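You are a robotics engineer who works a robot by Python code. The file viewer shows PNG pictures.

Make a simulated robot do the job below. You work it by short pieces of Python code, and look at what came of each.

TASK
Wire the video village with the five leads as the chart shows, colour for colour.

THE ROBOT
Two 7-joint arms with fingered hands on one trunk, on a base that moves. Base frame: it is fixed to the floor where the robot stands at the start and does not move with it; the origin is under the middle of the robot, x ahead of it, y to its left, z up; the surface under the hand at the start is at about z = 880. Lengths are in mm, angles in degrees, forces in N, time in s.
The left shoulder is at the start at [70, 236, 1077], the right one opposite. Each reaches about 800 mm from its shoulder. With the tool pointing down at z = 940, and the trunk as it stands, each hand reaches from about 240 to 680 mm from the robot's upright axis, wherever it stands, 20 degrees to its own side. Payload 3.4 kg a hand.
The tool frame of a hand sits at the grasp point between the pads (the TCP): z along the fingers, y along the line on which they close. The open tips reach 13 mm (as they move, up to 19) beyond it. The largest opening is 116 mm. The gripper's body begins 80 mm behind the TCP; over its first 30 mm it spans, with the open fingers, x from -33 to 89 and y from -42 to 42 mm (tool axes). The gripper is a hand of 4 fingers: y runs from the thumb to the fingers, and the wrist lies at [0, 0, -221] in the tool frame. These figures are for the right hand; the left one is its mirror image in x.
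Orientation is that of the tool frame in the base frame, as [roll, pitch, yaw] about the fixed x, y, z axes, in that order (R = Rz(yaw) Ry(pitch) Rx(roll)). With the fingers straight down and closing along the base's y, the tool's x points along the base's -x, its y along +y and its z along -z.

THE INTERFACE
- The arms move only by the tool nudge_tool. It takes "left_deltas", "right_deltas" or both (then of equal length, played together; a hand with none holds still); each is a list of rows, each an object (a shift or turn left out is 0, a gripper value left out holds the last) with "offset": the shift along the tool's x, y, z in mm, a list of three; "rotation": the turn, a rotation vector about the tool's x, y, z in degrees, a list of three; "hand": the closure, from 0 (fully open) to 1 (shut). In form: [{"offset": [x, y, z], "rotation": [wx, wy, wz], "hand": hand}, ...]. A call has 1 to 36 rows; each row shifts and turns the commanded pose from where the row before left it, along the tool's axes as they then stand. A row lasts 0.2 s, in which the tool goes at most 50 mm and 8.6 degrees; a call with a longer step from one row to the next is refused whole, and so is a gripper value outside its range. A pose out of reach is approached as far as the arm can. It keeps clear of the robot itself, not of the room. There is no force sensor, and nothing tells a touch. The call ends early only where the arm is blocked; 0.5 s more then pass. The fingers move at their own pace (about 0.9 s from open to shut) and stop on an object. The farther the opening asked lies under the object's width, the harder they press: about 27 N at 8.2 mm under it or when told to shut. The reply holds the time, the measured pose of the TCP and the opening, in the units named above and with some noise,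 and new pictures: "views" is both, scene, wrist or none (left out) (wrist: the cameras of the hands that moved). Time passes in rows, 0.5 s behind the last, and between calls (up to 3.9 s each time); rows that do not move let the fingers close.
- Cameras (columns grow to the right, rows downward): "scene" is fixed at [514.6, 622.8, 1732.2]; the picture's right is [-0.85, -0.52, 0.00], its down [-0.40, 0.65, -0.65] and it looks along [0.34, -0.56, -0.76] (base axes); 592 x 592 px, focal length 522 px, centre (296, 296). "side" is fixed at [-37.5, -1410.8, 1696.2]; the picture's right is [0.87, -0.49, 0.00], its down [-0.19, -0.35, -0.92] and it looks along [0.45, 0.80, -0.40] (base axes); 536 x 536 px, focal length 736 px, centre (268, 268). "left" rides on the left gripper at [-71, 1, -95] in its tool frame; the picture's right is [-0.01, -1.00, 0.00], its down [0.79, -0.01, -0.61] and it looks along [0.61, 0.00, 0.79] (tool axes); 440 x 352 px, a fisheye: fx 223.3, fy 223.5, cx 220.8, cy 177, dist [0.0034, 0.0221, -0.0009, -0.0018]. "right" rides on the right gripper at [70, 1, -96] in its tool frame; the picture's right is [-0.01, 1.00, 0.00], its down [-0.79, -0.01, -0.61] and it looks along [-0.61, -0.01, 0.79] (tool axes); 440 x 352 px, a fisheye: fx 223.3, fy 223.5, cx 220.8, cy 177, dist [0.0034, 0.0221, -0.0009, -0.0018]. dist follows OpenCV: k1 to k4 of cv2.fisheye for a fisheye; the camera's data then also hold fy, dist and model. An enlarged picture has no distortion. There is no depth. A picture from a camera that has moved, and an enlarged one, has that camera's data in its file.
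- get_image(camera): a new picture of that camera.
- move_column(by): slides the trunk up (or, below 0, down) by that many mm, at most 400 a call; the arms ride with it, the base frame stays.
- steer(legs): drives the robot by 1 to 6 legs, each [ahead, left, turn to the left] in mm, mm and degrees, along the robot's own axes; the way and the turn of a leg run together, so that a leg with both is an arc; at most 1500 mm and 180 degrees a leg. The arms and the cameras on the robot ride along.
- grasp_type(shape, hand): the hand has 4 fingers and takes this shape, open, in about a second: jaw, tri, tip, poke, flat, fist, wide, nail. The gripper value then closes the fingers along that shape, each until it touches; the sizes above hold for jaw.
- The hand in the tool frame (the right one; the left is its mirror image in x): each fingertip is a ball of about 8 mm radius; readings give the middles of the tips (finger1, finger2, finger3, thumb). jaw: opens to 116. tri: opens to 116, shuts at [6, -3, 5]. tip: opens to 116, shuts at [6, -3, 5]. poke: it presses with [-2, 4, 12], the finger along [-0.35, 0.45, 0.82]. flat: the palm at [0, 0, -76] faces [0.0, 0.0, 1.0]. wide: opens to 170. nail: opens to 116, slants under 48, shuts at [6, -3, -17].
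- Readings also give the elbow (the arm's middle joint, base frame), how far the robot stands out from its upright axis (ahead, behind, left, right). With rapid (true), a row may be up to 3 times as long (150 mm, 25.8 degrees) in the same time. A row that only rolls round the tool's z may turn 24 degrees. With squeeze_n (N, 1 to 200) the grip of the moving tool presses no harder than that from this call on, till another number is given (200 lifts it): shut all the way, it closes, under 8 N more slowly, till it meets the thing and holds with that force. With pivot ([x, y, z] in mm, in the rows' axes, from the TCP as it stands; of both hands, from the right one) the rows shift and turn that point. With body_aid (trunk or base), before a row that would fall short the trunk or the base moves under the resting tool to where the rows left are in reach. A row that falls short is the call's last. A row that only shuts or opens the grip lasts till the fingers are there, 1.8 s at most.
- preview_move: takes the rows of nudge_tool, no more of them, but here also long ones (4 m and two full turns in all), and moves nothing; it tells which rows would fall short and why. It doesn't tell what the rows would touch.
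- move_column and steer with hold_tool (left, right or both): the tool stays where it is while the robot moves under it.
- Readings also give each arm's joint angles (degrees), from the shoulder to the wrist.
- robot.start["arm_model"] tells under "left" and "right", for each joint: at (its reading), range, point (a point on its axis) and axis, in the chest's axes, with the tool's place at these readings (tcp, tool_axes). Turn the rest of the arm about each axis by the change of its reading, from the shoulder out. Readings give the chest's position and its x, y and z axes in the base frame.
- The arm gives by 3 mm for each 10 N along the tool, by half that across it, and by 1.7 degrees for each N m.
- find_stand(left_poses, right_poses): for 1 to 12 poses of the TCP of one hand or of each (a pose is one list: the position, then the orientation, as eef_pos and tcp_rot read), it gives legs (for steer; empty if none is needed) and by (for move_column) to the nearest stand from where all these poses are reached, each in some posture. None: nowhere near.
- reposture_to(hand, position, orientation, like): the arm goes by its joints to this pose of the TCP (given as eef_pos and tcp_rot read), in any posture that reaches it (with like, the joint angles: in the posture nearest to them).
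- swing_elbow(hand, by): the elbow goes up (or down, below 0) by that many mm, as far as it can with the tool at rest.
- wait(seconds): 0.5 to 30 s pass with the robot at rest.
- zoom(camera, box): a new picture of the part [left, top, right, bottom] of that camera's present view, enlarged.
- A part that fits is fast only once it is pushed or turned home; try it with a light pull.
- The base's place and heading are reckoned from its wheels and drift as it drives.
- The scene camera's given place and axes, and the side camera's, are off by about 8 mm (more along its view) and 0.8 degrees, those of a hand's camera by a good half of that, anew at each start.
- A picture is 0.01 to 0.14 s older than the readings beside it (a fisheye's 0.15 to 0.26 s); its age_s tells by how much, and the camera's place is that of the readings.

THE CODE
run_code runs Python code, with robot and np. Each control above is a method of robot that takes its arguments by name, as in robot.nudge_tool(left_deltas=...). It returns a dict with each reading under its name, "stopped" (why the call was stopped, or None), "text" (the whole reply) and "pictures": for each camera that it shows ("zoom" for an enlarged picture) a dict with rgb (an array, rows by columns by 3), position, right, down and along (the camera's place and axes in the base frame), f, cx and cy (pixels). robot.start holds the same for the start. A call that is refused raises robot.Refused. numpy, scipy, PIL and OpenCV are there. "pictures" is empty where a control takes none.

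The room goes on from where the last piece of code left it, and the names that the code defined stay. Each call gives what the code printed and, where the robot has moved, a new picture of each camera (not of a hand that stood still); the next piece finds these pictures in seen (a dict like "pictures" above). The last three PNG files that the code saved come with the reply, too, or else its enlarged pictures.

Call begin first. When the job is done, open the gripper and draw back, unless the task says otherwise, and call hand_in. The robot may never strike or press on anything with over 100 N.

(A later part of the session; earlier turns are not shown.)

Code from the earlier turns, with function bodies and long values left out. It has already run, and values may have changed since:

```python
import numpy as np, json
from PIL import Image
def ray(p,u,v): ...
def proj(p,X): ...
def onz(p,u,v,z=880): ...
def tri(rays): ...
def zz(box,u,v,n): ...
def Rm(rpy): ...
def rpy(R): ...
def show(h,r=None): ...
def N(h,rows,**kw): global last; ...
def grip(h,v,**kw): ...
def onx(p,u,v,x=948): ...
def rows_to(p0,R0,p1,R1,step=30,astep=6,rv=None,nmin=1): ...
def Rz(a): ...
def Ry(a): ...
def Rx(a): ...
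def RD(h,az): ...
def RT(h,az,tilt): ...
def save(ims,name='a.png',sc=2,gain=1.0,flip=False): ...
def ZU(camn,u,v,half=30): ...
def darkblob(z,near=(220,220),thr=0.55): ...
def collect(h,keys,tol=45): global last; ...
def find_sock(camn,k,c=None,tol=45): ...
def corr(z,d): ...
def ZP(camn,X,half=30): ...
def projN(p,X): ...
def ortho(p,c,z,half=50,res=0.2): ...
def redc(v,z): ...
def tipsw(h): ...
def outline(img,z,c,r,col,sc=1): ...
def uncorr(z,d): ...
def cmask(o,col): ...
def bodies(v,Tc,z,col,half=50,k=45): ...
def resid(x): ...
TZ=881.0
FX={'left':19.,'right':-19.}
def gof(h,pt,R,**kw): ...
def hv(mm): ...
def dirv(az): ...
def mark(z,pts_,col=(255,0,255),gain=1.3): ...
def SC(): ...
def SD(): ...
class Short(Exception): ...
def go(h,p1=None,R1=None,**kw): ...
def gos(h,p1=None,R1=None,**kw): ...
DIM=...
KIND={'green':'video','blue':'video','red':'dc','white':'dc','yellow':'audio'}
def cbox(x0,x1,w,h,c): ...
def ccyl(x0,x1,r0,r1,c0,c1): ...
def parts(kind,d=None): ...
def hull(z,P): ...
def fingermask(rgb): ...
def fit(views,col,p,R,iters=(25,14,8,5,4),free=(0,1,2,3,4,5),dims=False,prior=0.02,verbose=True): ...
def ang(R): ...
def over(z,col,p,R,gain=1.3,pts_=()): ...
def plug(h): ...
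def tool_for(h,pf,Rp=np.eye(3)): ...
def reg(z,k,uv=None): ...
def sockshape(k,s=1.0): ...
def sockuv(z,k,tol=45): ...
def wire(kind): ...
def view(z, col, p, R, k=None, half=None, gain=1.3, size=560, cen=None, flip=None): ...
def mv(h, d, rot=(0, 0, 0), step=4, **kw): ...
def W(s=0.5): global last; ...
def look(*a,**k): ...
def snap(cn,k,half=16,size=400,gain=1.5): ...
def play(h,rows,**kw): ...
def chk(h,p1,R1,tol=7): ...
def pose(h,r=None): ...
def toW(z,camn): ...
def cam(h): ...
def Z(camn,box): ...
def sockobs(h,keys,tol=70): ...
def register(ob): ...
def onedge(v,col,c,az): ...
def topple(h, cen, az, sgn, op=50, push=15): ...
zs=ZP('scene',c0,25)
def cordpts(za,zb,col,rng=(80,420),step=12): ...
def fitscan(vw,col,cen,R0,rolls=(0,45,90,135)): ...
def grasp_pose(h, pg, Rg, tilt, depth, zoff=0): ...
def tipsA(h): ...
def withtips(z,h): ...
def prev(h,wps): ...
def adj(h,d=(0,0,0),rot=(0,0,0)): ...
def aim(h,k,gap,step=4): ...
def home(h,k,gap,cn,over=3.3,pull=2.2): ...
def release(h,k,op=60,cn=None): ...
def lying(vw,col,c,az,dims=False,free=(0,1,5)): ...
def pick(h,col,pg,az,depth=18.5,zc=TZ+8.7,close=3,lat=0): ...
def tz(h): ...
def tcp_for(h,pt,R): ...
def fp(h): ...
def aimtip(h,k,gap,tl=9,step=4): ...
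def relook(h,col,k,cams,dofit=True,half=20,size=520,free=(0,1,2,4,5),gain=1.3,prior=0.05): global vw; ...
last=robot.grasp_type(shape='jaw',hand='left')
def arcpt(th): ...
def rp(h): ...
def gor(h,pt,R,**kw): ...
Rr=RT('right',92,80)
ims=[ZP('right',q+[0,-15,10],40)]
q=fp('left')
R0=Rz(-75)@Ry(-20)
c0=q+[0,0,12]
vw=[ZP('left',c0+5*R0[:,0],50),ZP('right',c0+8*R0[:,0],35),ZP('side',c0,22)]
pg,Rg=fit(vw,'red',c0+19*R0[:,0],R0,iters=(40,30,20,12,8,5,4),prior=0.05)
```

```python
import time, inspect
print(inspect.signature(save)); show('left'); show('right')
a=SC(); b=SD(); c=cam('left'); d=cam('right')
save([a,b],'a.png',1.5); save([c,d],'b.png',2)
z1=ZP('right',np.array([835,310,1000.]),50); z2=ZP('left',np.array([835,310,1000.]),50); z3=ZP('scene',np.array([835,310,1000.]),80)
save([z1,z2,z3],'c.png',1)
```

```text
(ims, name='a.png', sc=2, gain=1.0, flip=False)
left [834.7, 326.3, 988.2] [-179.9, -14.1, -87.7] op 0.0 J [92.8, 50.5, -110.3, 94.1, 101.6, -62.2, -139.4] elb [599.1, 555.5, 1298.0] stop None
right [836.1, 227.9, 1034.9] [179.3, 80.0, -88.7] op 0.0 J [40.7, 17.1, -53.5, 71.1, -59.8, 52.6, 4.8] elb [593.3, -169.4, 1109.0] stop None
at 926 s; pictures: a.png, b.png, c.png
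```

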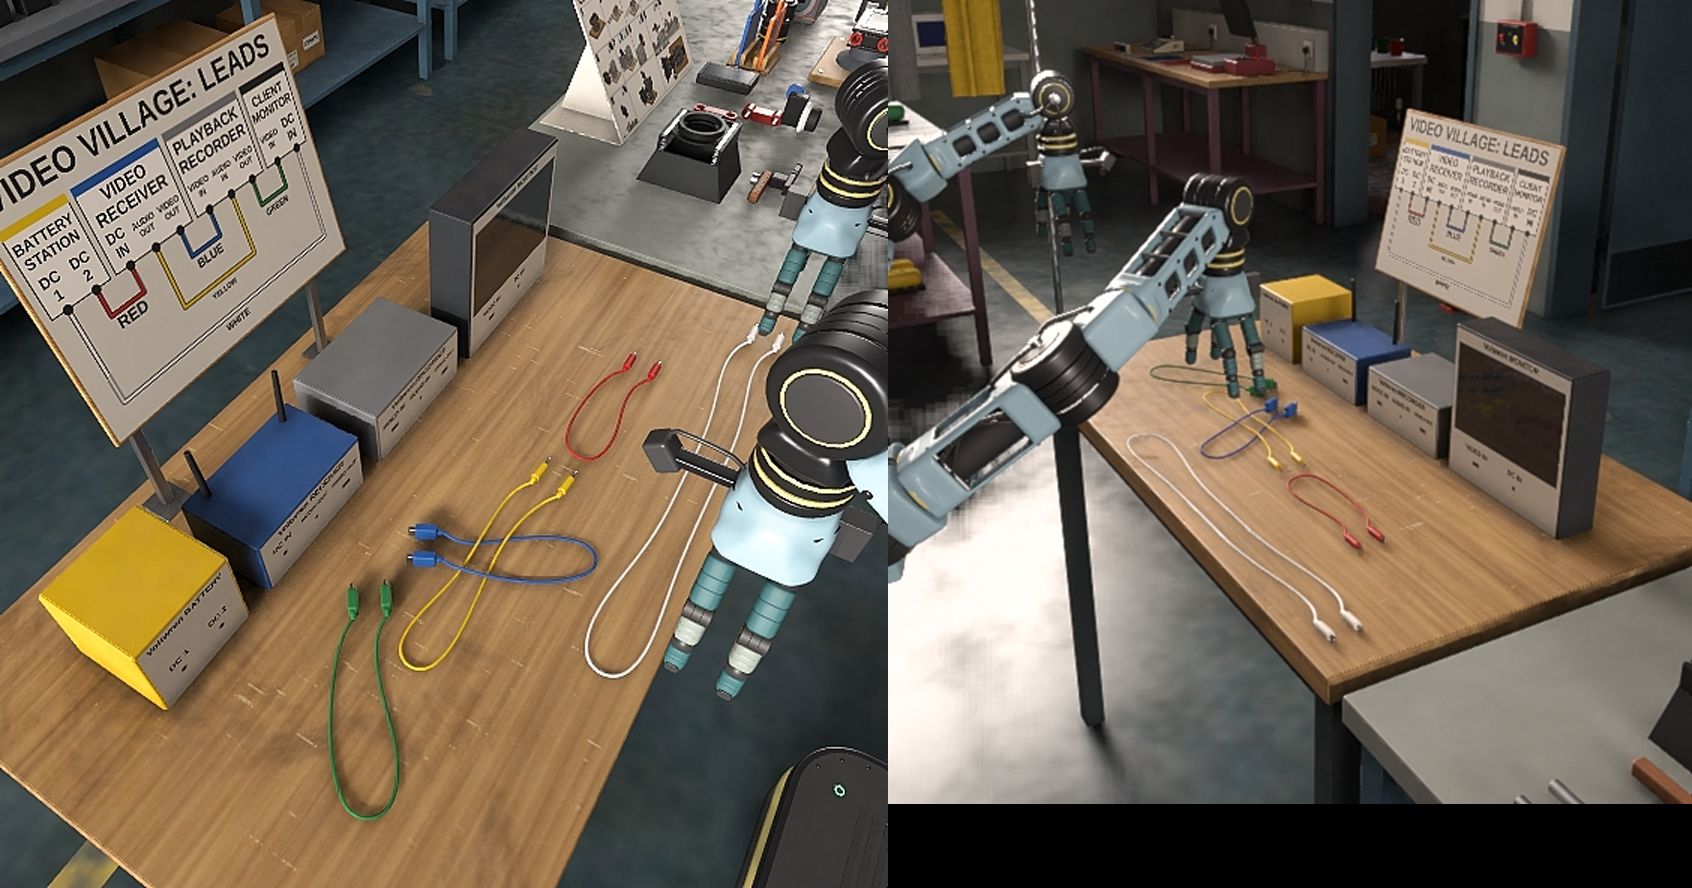

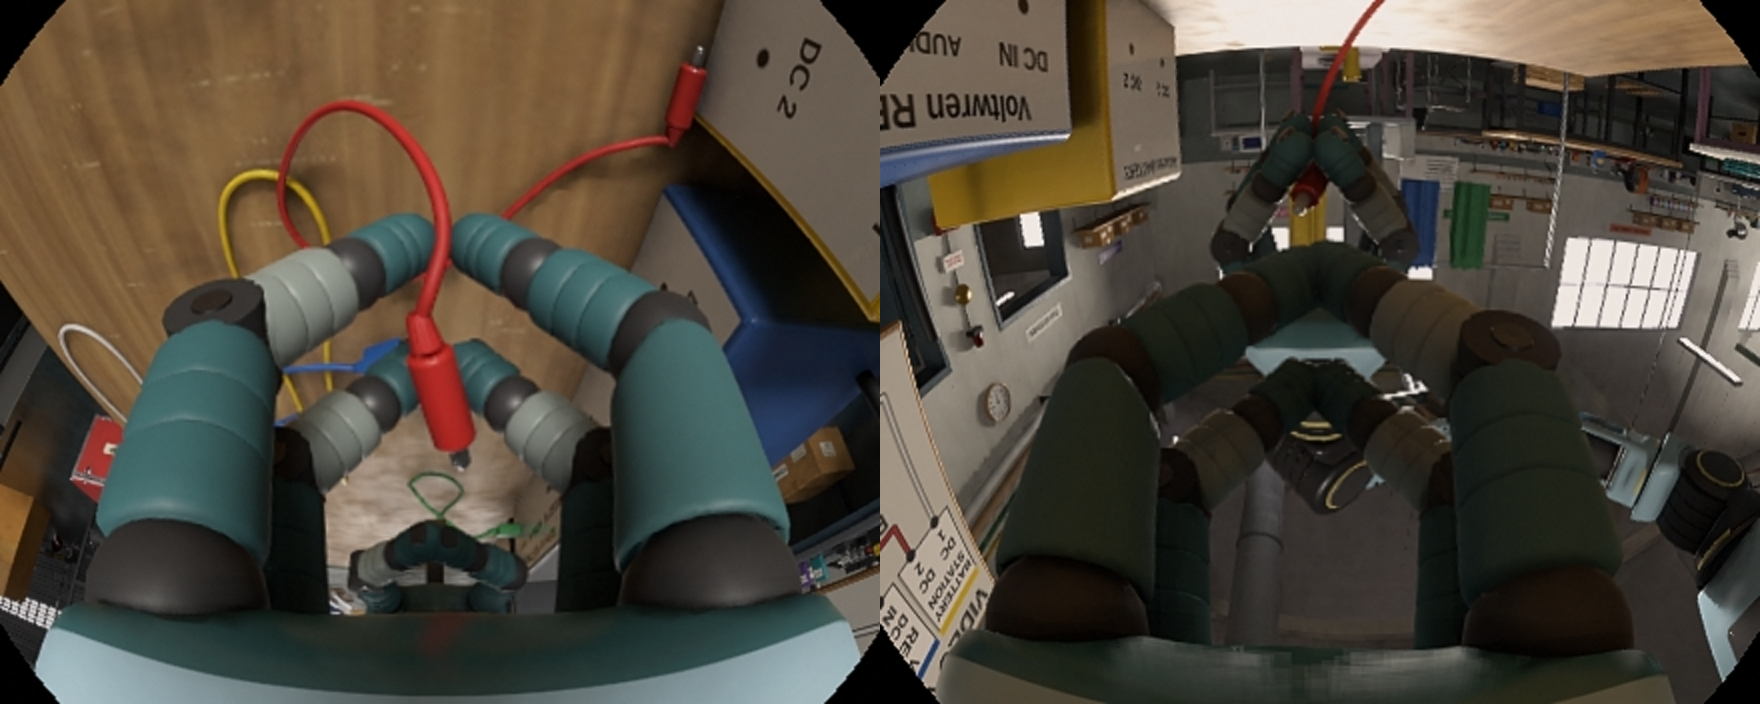

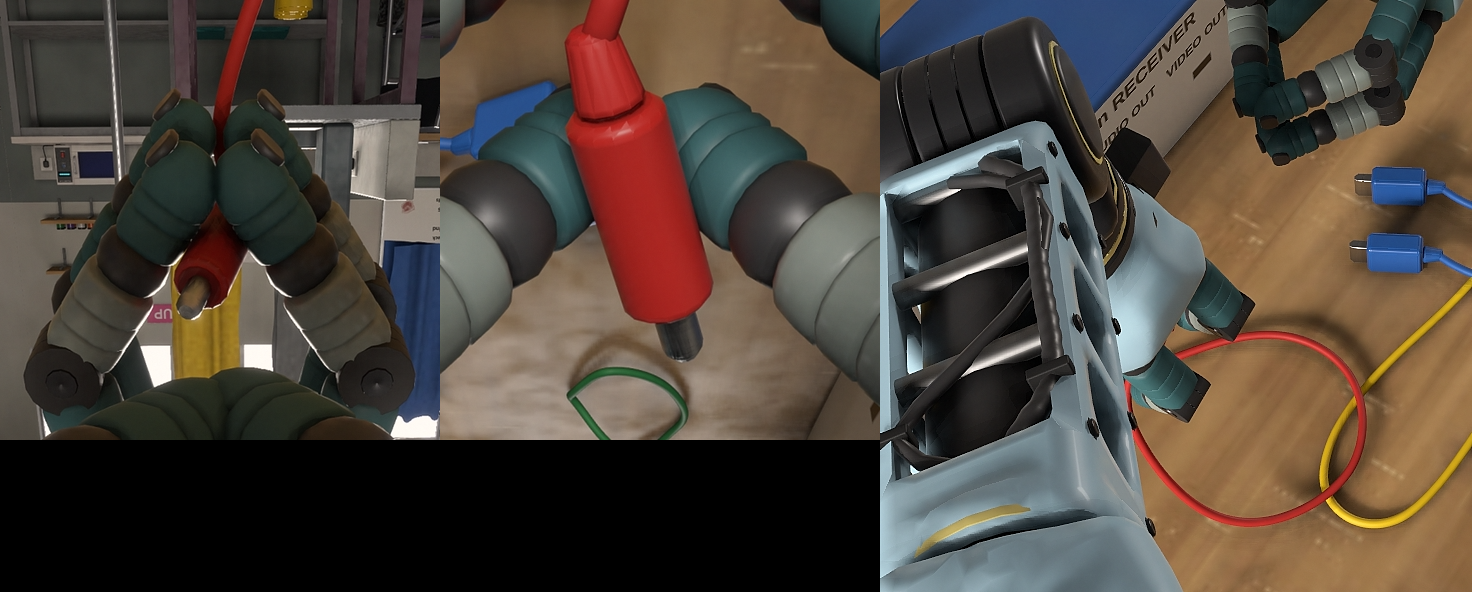

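```python
print(last['text'])
print(DIM, KIND, FX)
p,R=pose('left')
z2=ZP('left',rp('left'),35); z1=ZP('right',rp('left'),25)
save([z1,z2],'a.png',1.5,gain=1.4)
save([cam('scene'),cam('side')],'b.png',1.5)
```

```text
time_s: 926.2
left_eef_pos: [834.7, 326.3, 988.2]
left_tcp_rot: [-179.9, -14.1, -87.7]
left_opening: 0.0
left_shape: jaw
left_fingertips: [[-19.3, 8.5, 4.3], [19.1, 6.5, 4.6], [18.5, -6.7, 4.9], [-17.8, -9.0, 5.0]]
left_joint angles: [92.8, 50.5, -110.3, 94.1, 101.6, -62.2, -139.4]
left_elbow: [599.1, 555.5, 1298.0]
right_eef_pos: [836.1, 227.9, 1034.9]
right_tcp_rot: [179.3, 80.0, -88.7]
right_opening: 0.0
right_shape: jaw
right_fingertips: [[19.2, 3.2, 4.1], [-19.5, 4.6, 4.5], [-19.4, -6.2, 4.8], [17.6, -2.8, 2.4]]
right_joint angles: [40.7, 17.1, -53.5, 71.1, -59.8, 52.6, 4.8]
right_elbow: [593.3, -169.4, 1109.0]
trunk travel left (down, up): [-805.0, 135.0]
robot x, y, heading: [337.4, 120.9, 0.4]
stands out: [551.0, 263.0, 504.0, 371.0]
chest position: [338.8, 124.5, 1301.5]
chest axes: [[1.0, 0.0044, -0.0031], [-0.0044, 1.0, -0.0007], [0.0031, 0.0007, 1.0]]
{'video': {'L': 26, 'W': 21, 'H': 11.8, 'tl': 9, 'tw': 14, 'th': 4.5}, 'dc': {'L': 27, 'W': 11.8, 'H': 11.8, 'tl': 9, 'tw': 5.5, 'th': 5.5}, 'audio': {'L': 28, 'W': 12, 'H': 12, 'tl': 13, 'tw': 3.5, 'th': 3.5}} {'green': 'video', 'blue': 'video', 'red': 'dc', 'white': 'dc', 'yellow': 'audio'} {'left': 19.0, 'right': -19.0}
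at 926 s; pictures: a.png, b.png
```

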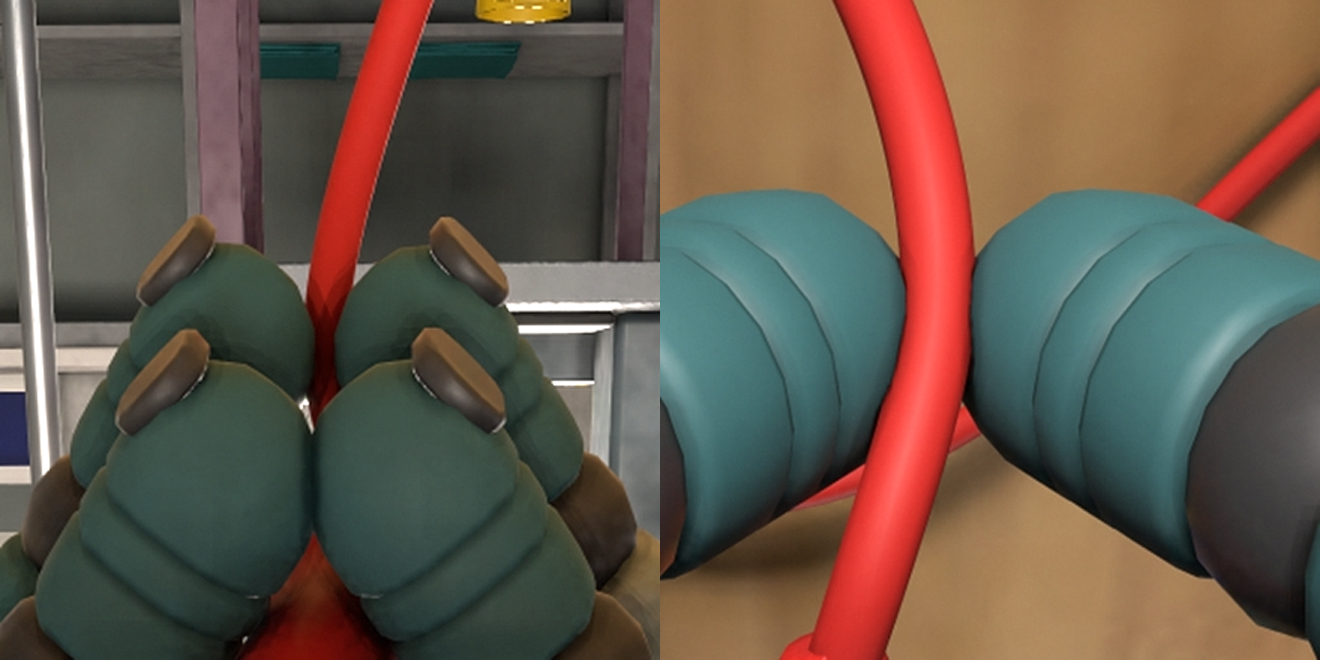

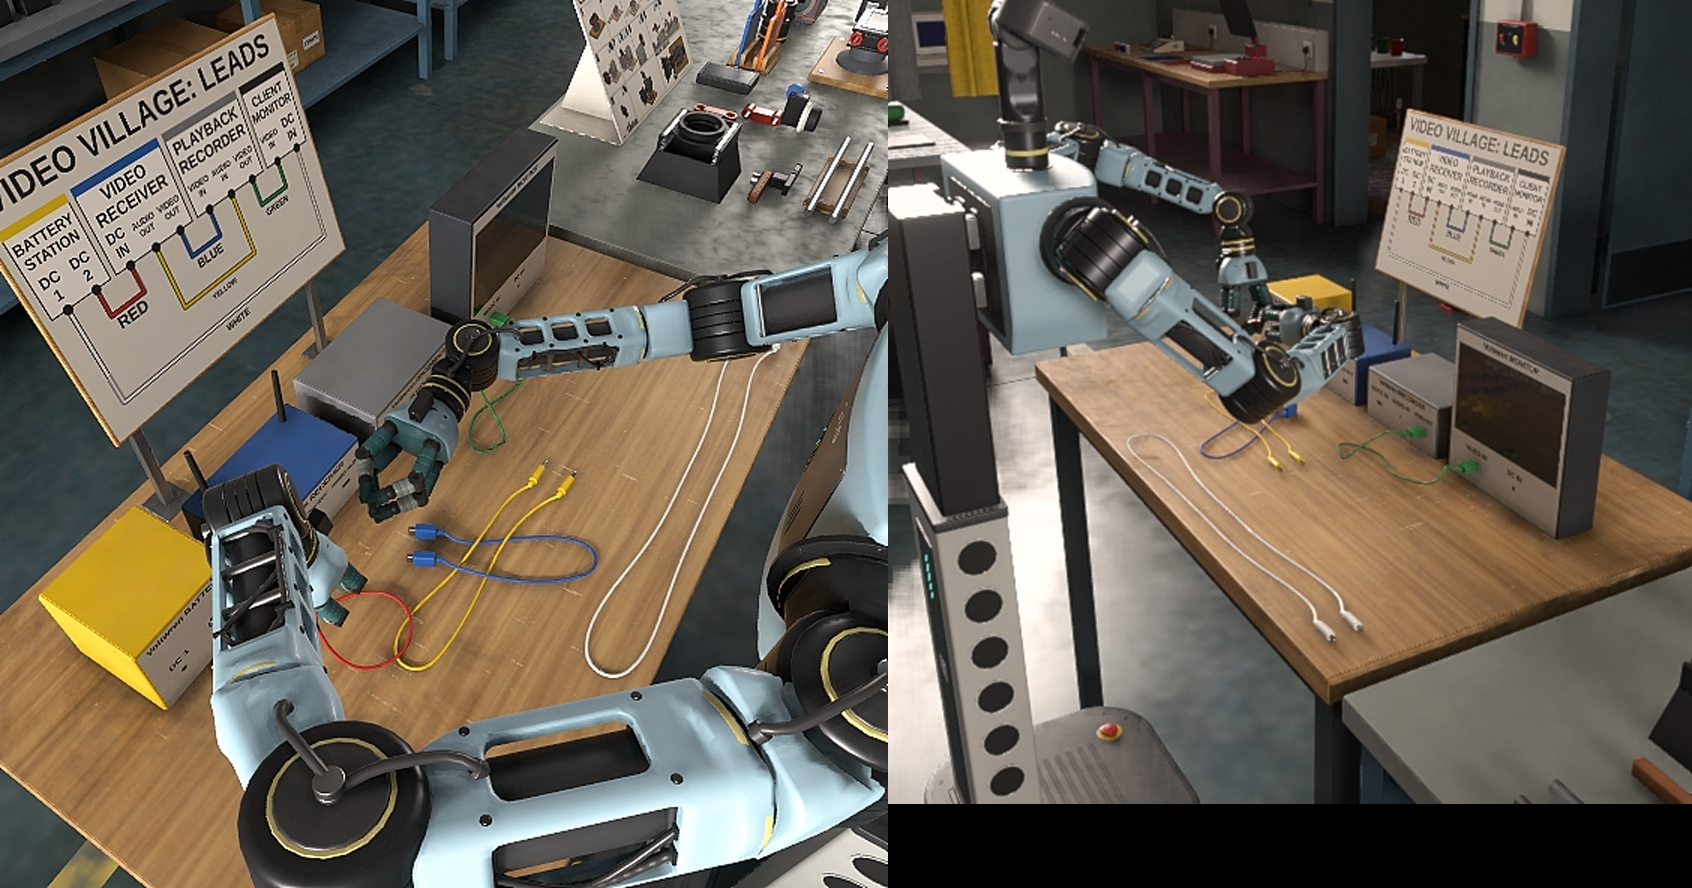

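```python
go('right',[825,150,1060],None)
go('right',[800,110,1080],RT('right',92,10)); show('right')
grip('right',0)
p,R=pose('left'); go('left',p+[-40,0,-15],None,step=10); show('left')
last=robot.steer(legs=[[0,120,0]]); print(last['text'])
```

```text
right [799.9, 112.0, 1079.7] [-179.4, 10.2, -87.9] op 0.0 J [79.5, 24.8, -77.5, 95.8, -95.5, 89.2, 67.7] elb [664.9, -200.7, 1255.1] stop None
left [793.3, 329.2, 973.8] [-180.0, -14.1, -88.0] op 0.0 J [92.1, 56.5, -111.8, 104.5, 96.1, -59.7, -134.0] elb [576.0, 573.5, 1296.3] stop None
time_s: 938.6
left_eef_pos: [793.7, 446.7, 973.9]
left_tcp_rot: [179.9, -14.0, -88.0]
left_opening: 0.0
left_shape: jaw
left_fingertips: [[-19.1, 8.9, 4.6], [19.1, 6.5, 4.6], [18.5, -6.7, 4.9], [-17.8, -9.0, 5.0]]
left_joint angles: [92.1, 56.5, -111.8, 104.5, 96.2, -59.8, -134.0]
left_elbow: [576.9, 692.3, 1294.9]
right_eef_pos: [800.3, 231.4, 1080.9]
right_tcp_rot: [-179.4, 10.2, -88.0]
right_opening: 115.8
right_shape: jaw
right_fingertips: [[19.7, 65.8, 5.2], [-19.4, 65.0, 5.8], [-19.0, -66.7, 5.0], [17.6, -65.9, 5.1]]
right_joint angles: [79.4, 24.8, -77.5, 95.7, -95.5, 89.2, 67.7]
right_elbow: [661.9, -81.1, 1257.5]
trunk travel left (down, up): [-805.0, 135.0]
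robot x, y, heading: [335.7, 243.8, 0.2]
stands out: [542.0, 263.0, 522.0, 391.0]
chest position: [340.2, 243.3, 1297.8]
chest axes: [[1.0, 0.0042, -0.0031], [-0.0042, 1.0, -0.0004], [0.0031, 0.0004, 1.0]]
at 939 s; pictures: scene, right, left, side
```

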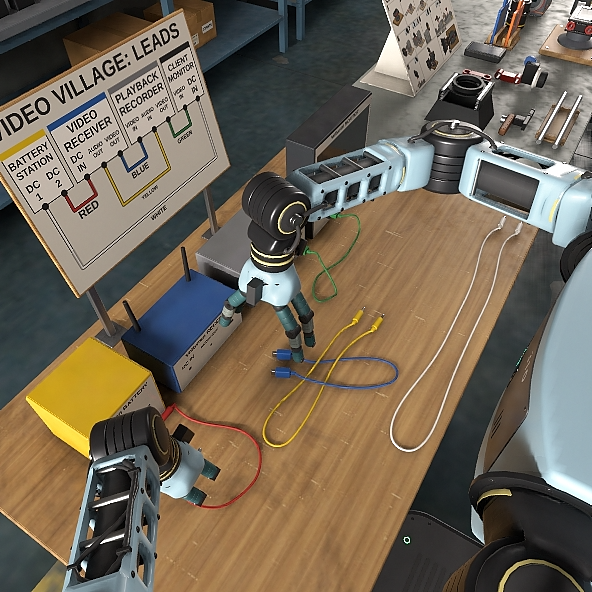

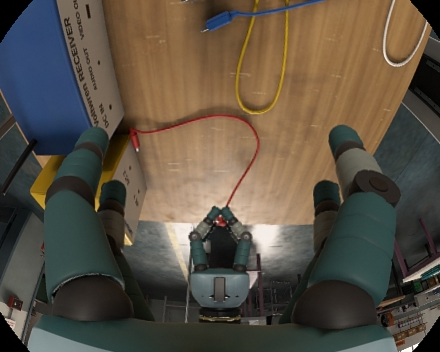

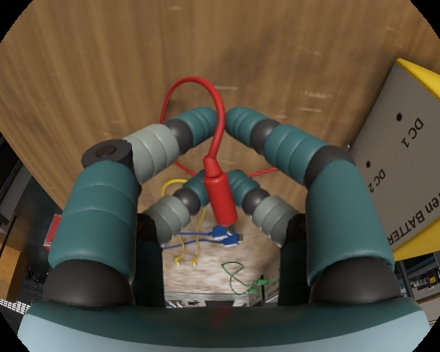

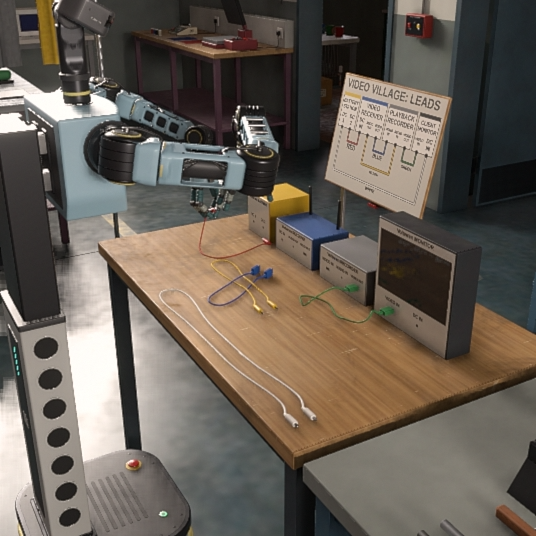

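```python
gof('left',[775,410,925],RT('left',-88,3),step=12,astep=3)
go('left',tcp_for('left',[775,405,892.5],RT('left',-88,0)),RT('left',-88,0),step=6); show('left')
W(0.5); a=cam('left')
N('left',[{'hand':hv(w)} for w in (6,10,14,18,24,32,40,50)]); W(0.7); b=cam('left')
p,R=pose('left'); go('left',p+[0,0,60],None,step=10); grip('left',0)
go('left',[790,400,1040],RT('left',0,20),astep=7); show('left')
ob=sockobs('left',['DC1','DC2','rxDC','rxA','rxV'])
save([a,b],'a.png',2)
```

```text
left [773.3, 422.4, 898.5] [-179.8, 0.0, -88.3] op 0.0 J [88.3, 41.2, -119.3, 101.8, 81.3, -60.5, -115.1] elb [623.6, 641.2, 1273.6] stop None
left [789.8, 400.1, 1041.2] [180.0, -20.0, 0.3] op 116.0 J [101.0, 50.4, -109.7, 124.7, 69.2, -71.9, -11.3] elb [595.1, 674.6, 1317.3] stop None
[('DC1', [1.0, 0.6]), ('DC2', [0.7, 0.7]), ('rxDC', [0.9, 0.9])]
at 953 s; pictures: scene, left, side, a.png
```

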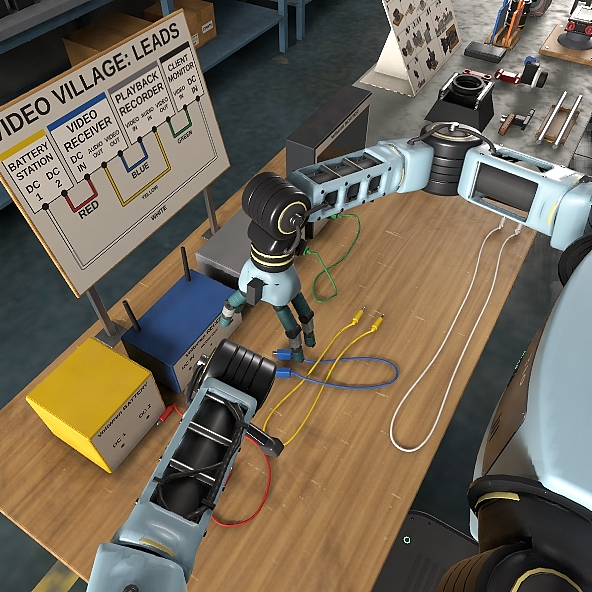

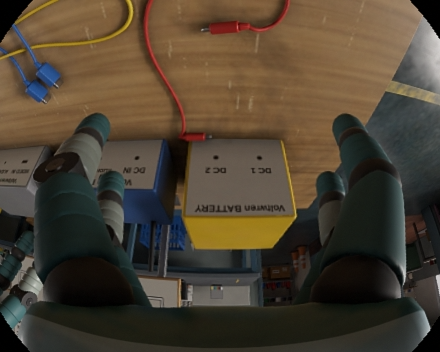

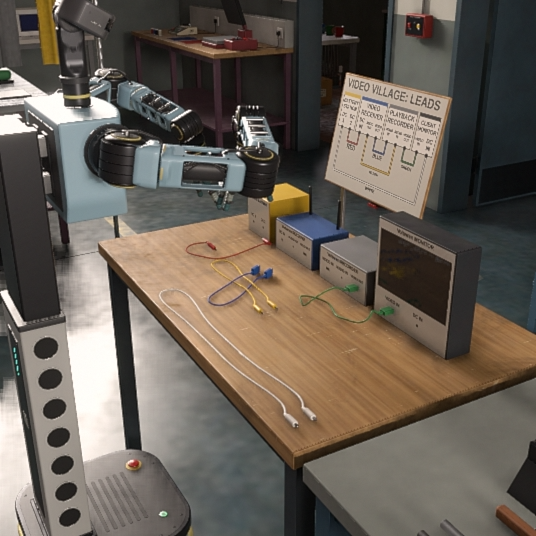

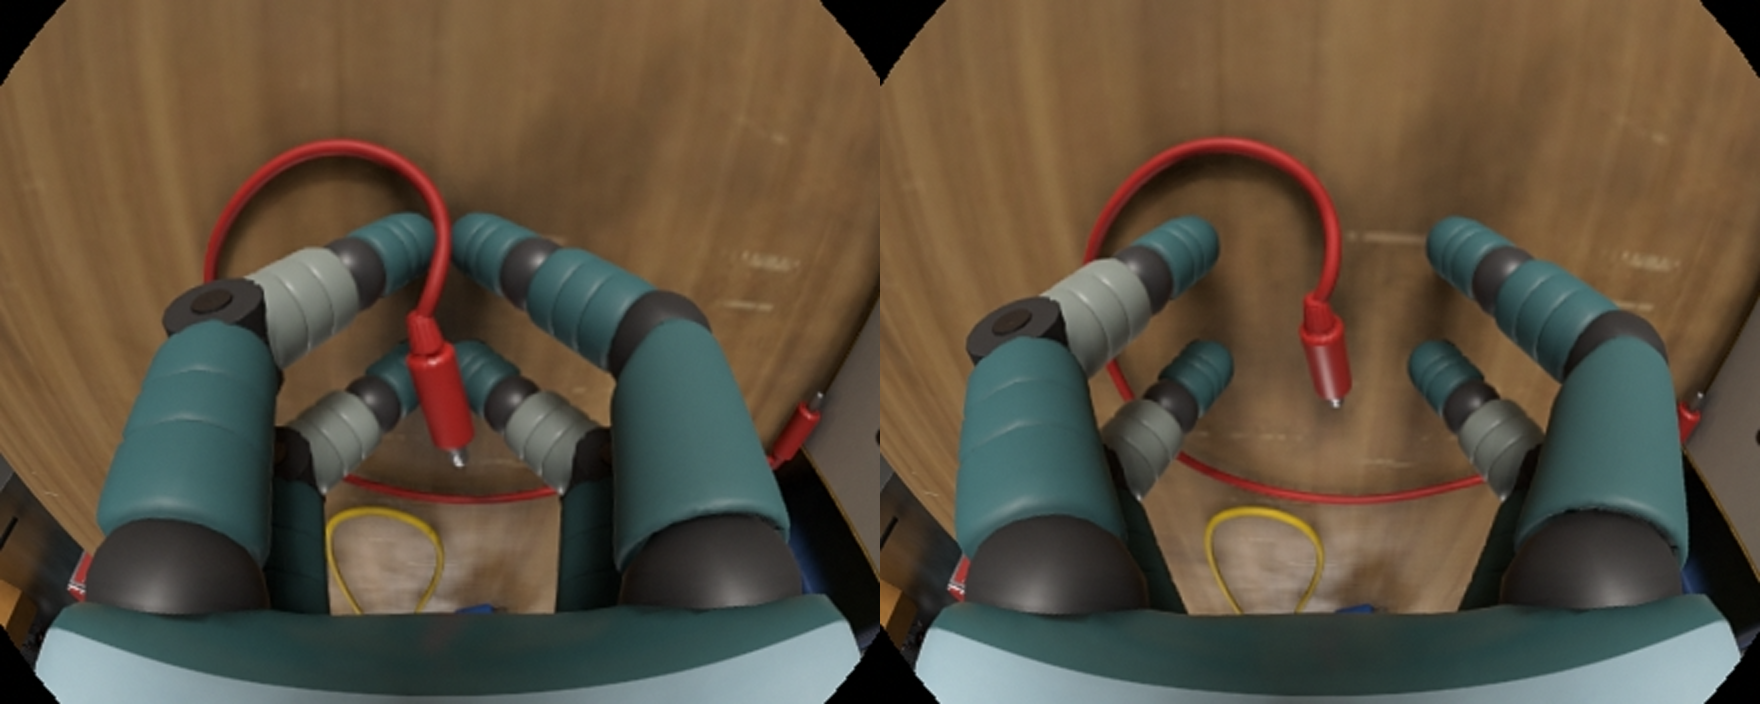

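```python
register(ob)
c=cam('left'); X=onz(c,(224,28),TZ+6) if len(inspect.signature(onz).parameters)==3 else onz(c,224,28,TZ+6)
print(X)
go('left',[740,400,1040],None); W(0.7)
z=ZP('left',X,30); pB,RB=lying([z],'red',X,-88)
v1=view(z,'red',pB,RB,half=30,cen=X)
go('left',[760,600,1100],RT('left',0,20)); show('left')
last=robot.grasp_type(shape='nail',hand='right')
azB=ang(RB)[0]; Rr=RD('right',azB+180)
pt=pB-6*RB[:,0]
prev('right',[(tcp_for('right',pt+[0,0,100],Rr),Rr),(tcp_for('right',pt+[0,0,3],Rr),Rr)])
Image.fromarray(v1).save('a.png'); print(last['right_shape'],last['right_fingertips'])
```

```text
reg [-1.01 -0.74 -0.03] [-0.4 -0.   0.1 -0.1  0.3 -0.2 -0. ]
[776.41 403.36 887.  ]
red front [778.2  389.96 887.  ] az -86.8 pitch(up) 0.0 roll 0.0 n [115] rms 0.23 
left [759.2, 601.6, 1101.8] [-179.7, -20.1, -0.1] op 116.0 J [110.3, 92.9, -105.7, 129.1, 79.8, -78.2, -53.1] elb [417.6, 755.3, 1287.8] stop None
every row is in reach
right fingertips at the last pose, as now bent (base frame): [[715.0, 354.0, 868.0], [713.0, 392.0, 868.0], [845.0, 399.0, 868.0], [847.0, 362.0, 868.0]]
nail [[19.7, 65.8, 5.2], [-19.4, 65.0, 5.8], [-19.0, -66.7, 5.0], [17.6, -65.9, 5.1]]
at 958 s; pictures: scene, left, side, a.png
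```

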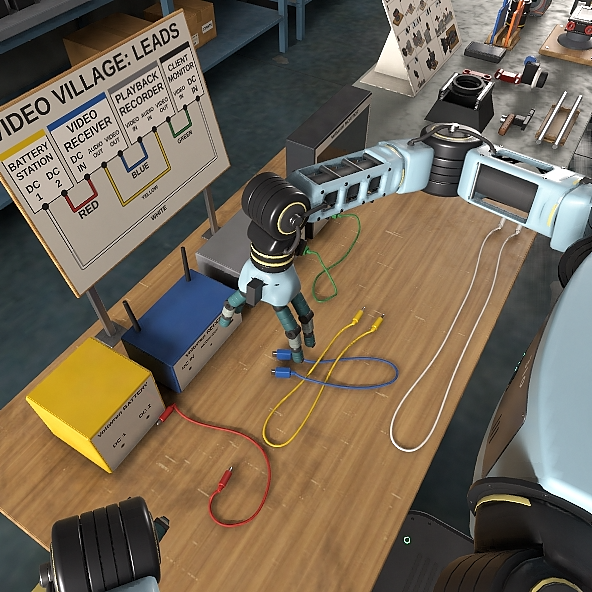

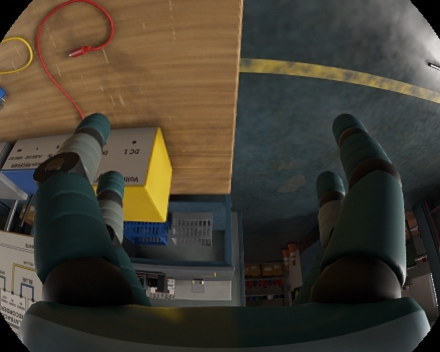

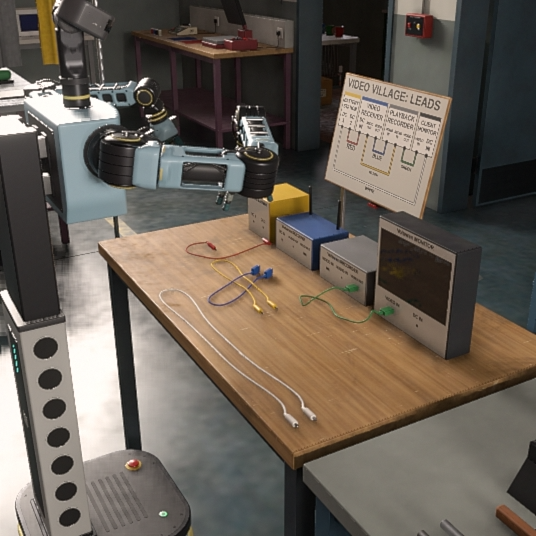

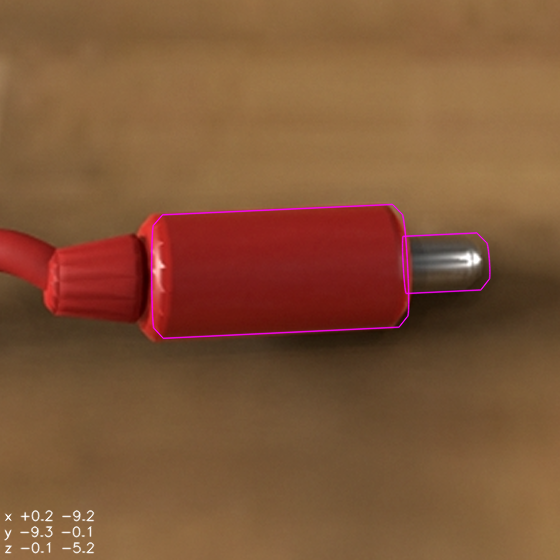

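```python
def nhover(h,col,pB,RB,depth=6.5,hz=22,op=22,rev=True):
    az=ang(RB)[0]+(180 if rev else 0); R=RD(h,az); pt=pB-depth*RB[:,0]
    gof(h,np.r_[pt[:2],TZ+110],R); grip(h,hv(op))
    gof(h,np.r_[pt[:2],TZ+10+hz],R,step=15); W(0.7)
    z=ZP(h,pB-10*RB[:,0],50)
    p2,R2=fit([z],col,pB,RB,iters=(25,14,8,5,4),free=(0,1,5))
    print('shift',p2-pB,'fp',fp(h),last[h+'_fingertips']); show(h)
    Image.fromarray(view(z,col,p2,R2,half=35,cen=p2-10*R2[:,0])).save('a.png')
    return p2,R2
pB2,RB2=nhover('right','red',pB,RB)
```

```text
red front [779.28 390.43 887.  ] az -81.0 pitch(up) 0.0 roll 0.0 n [101] rms 0.10 
shift [1.08 0.47 0.  ] fp [778.79 394.11 913.57] [[19.5, 18.9, -17.0], [-18.6, 19.2, -18.2], [-19.2, -19.8, -17.2], [18.7, -19.1, -17.4]]
right [780.8, 374.7, 895.8] [179.6, -0.1, -86.5] op 21.7 J [67.3, -16.7, -95.1, 47.1, -107.3, 76.8, 63.5] elb [640.3, 115.6, 1195.1] stop None
at 966 s; pictures: scene, right, side, a.png
```

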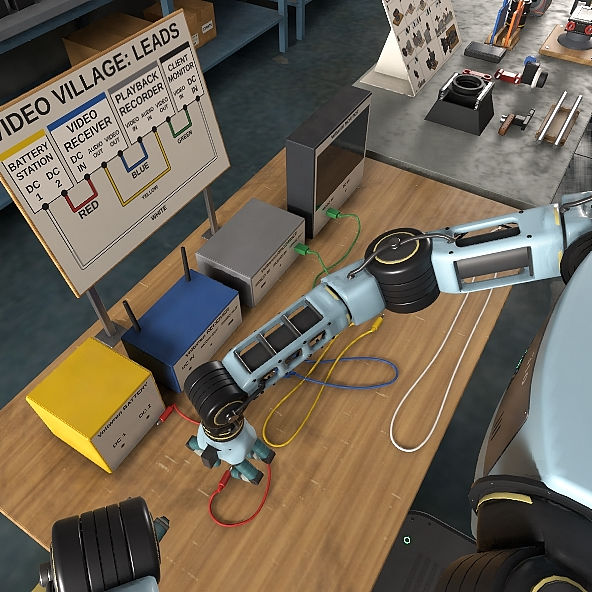

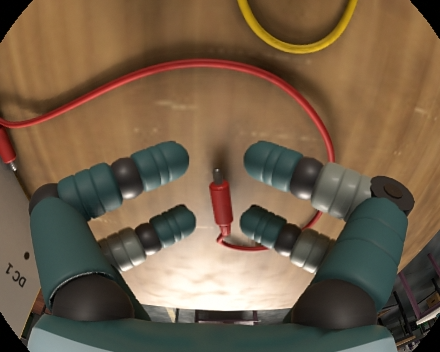

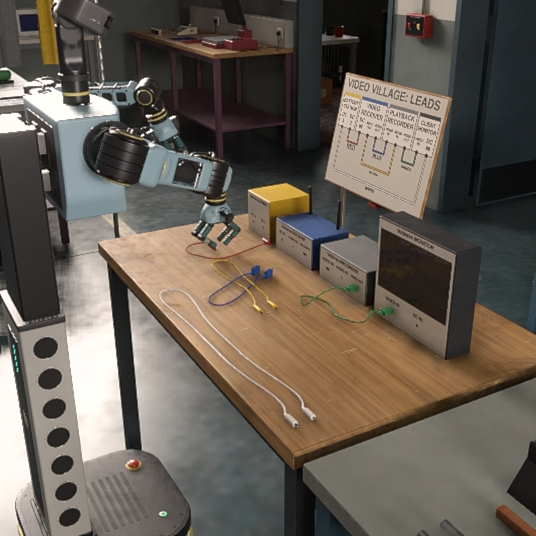

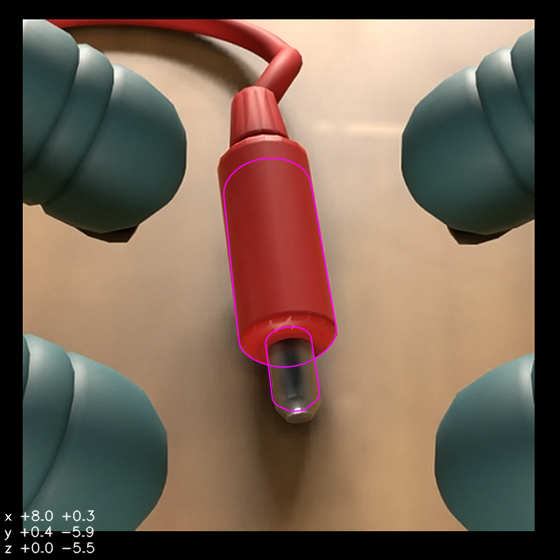

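```python
DIM['dc']['L']=28
def npick(h,pB,RB,depth=6.5,rev=True,lift=64,zc=890.6,sq=5):
    az=ang(RB)[0]+(180 if rev else 0); R=RD(h,az); pt=pB-depth*RB[:,0]
    gof(h,np.r_[pt[:2],TZ+22],R,step=6,astep=3)
    e=np.r_[pt[:2],TZ+22]-fp(h); print('err',e)
    p,_=pose(h); go(h,p+[e[0],e[1],zc-fp(h)[2]],None,step=4); print('fp',fp(h))
    W(0.6); a=ZP(h,pB-10*RB[:,0],60)
    grip(h,1,squeeze_n=sq); W(0.7); b=ZP(h,pB-10*RB[:,0],60); print('op',last[h+'_opening'],last[h+'_fingertips'])
    N(h,[{'offset':[0,0,-8]}]*int(lift/8)); W(0.7); c=ZP(h,pB-10*RB[:,0]+[0,0,lift],60); print('op',last[h+'_opening'],last[h+'_fingertips'])
    save([a,b,c],'a.png',1.3,flip=True)
npick('right',pB2-[0,0.5,0],Rz(-82))
```

```text
err [-0.19 -0.92  1.17]
fp [778.23 397.38 891.93]
op 1.7 [[19.0, 6.9, -19.1], [-18.8, 11.1, -16.3], [-19.2, -11.2, -18.8], [19.2, -7.5, -18.5]]
op 1.7 [[19.0, 6.9, -19.1], [-18.8, 11.1, -16.3], [-19.2, -11.2, -18.8], [19.2, -7.5, -18.5]]
at 973 s; pictures: scene, right, side, a.png
```

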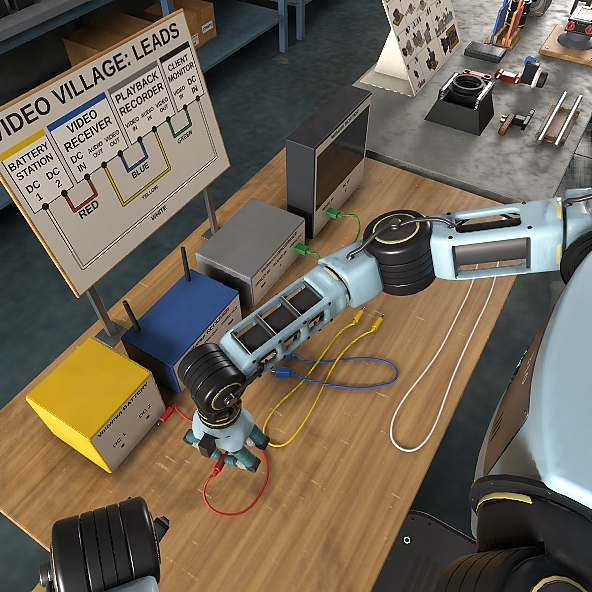

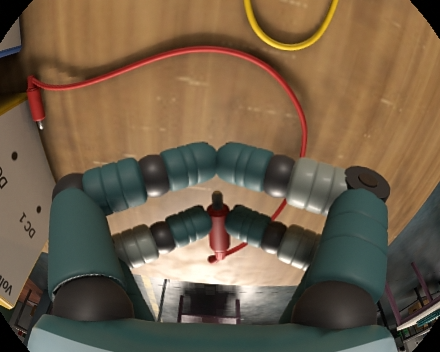

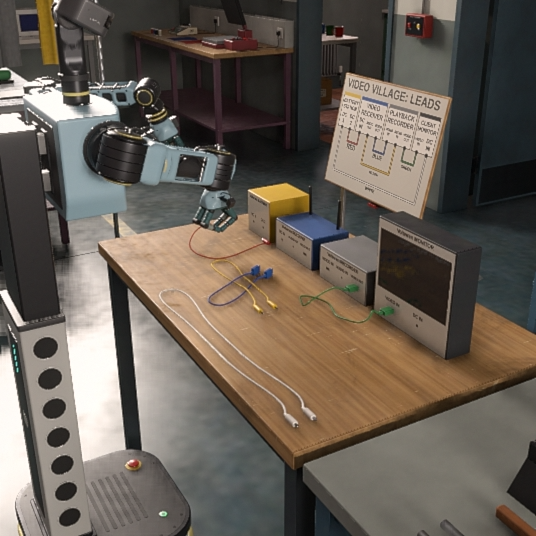

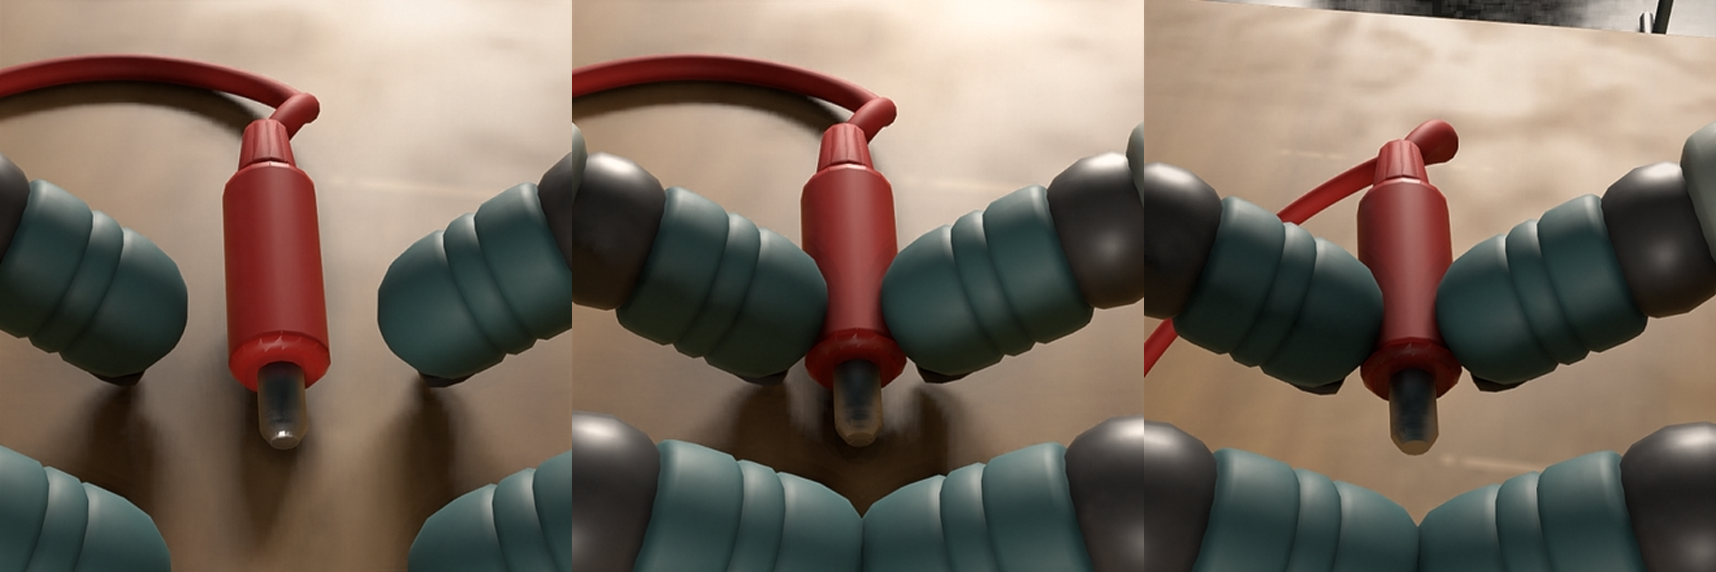

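```python
RO=Ry(-80)@RD('right',90)
PH=np.array([790,340,1030.])
RHh=RT('left',-90,25)
prev('right',[(tcp_for('right',PH,RD('right',90)),RD('right',90)),(tcp_for('right',PH,RO),RO)])
gof('right',PH,RD('right',90),step=15); gof('right',PH,RO,astep=5); show('right'); print(last['right_fingertips'])
tgt=PH+[6,14,0]
prev('left',[(tcp_for('left',tgt+[0,120,90],RHh),RHh),(tcp_for('left',tgt,RHh),RHh)])
```

```text
every row is in reach
right fingertips at the last pose, as now bent (base frame): [[787.0, 302.0, 1023.0], [788.0, 340.0, 1018.0], [791.0, 340.0, 1040.0], [790.0, 302.0, 1036.0]]
right [809.2, 319.8, 1027.3] [-99.8, 0.3, -89.8] op 0.0 J [87.3, -14.8, -131.9, 96.7, -164.5, 102.7, 135.7] elb [663.8, 100.7, 1269.6] stop None
[[19.9, 5.6, -18.4], [-19.2, 6.6, -19.3], [-18.7, -7.1, -19.2], [18.9, -6.3, -18.5]]
every row is in reach
left fingertips at the last pose, as now bent (base frame): [[732.0, 387.0, 1014.0], [730.0, 353.0, 1030.0], [861.0, 352.0, 1030.0], [863.0, 386.0, 1015.0]]
at 979 s; pictures: scene, right, side
```

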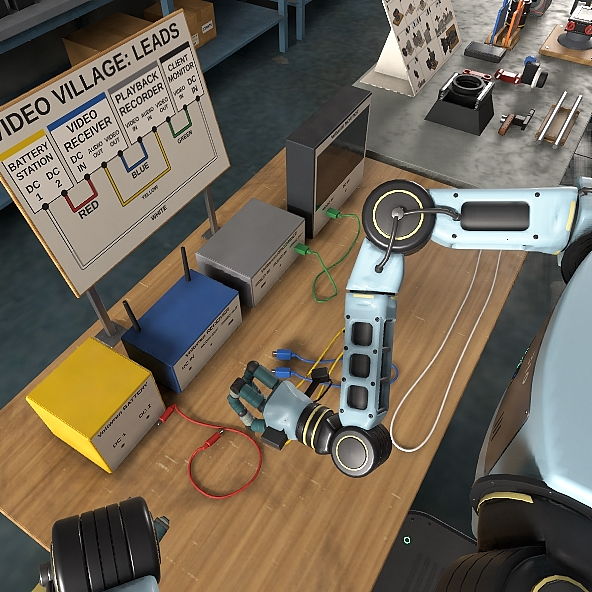

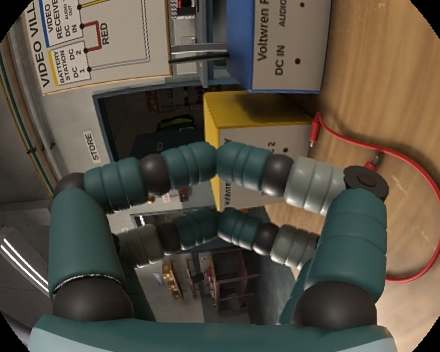

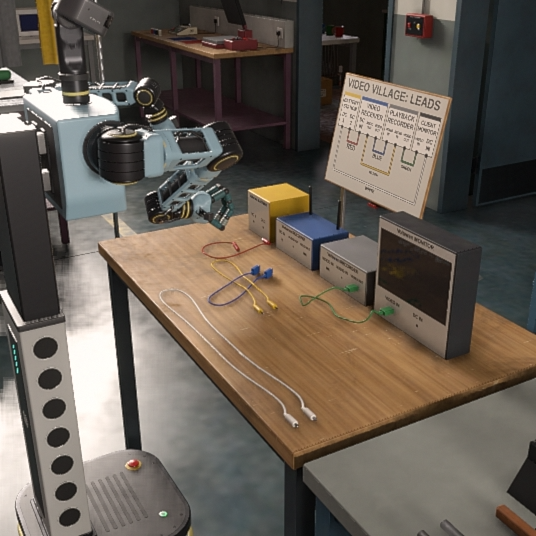

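```python
gof('right',[800,330,1020],RD('right',95),astep=6); grip('right',hv(40),squeeze_n=200); show('right')
W(0.7); c=cam('right'); s=cam('scene')
XB=onz(s,(214,438),TZ+6); print(XB)
z=ZP('right',XB,45); zs=ZP('scene',XB,45)
save([c],'b.png',2,flip=True)
save([z,zs],'a.png',1.5,flip=False)
```

```text
right [801.2, 311.4, 1003.3] [179.7, -0.1, -85.1] op 39.6 J [86.1, 0.9, -97.9, 72.3, -91.2, 81.3, 67.1] elb [679.5, 32.0, 1272.5] stop None
Traceback (most recent call last):
  File "code110", line 3, in <module>
    XB=onz(s,(214,438),TZ+6); print(XB)
  File "code4", line 24, in onz
    o,d=ray(p,u,v); return o+d*(z-o[2])/d[2]
        ~~~^^^^^^^
  File "code4", line 14, in ray
    d=p['right']*(u-p['cx'])/p['f']+p['down']*(v-p['cy'])/p.get('fy',p['f'])+p['along']
                  ~^~~~~~~~
TypeError: unsupported operand type(s) for -: 'tuple' and 'float'
at 984 s; pictures: scene, right, side
```

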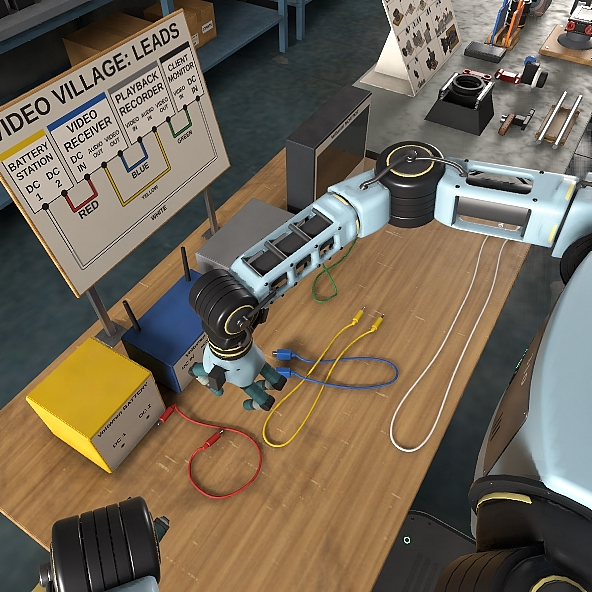

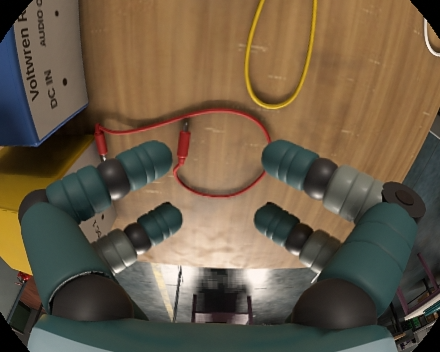

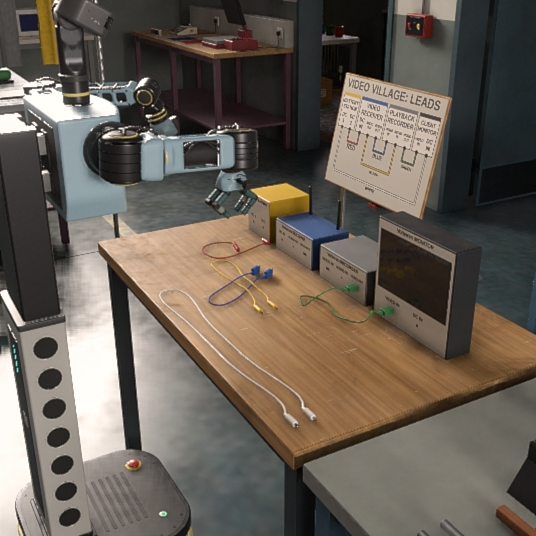

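```python
c=cam('right'); XB=onz(c,184,145,TZ+6); print(XB)
z=ZP('right',XB,30); pB,RB=lying([z],'red',XB,-88); v1=view(z,'red',pB,RB,half=35,cen=XB)
grip('left',hv(30))
RL=RT('left',-90,78)
prev('left',[([800,560,1060],RT('left',-90,30)),([825,470,1020],RL),([pB[0],440,972],RL)])
Image.fromarray(v1).save('a.png')
```

```text
[833.13 362.65 887.  ]
red front [831.43 347.19 887.  ] az -97.2 pitch(up) 0.0 roll 0.0 n [116] rms 0.09 
left hand would fall short: row 10, 11, 12 (row 10: joint 7 at its end (1 is at the shoulder); short by 12.0 mm and 6.0 degrees; another posture of the arm reaches the last pose; with body_aid the robot looks for a place from which the rows are in reach)
left fingertips at the last pose, as now bent (base frame): [[810.0, 439.0, 953.0], [810.0, 430.0, 990.0], [854.0, 431.0, 990.0], [855.0, 438.0, 953.0]]
at 986 s; pictures: scene, left, side, a.png
```

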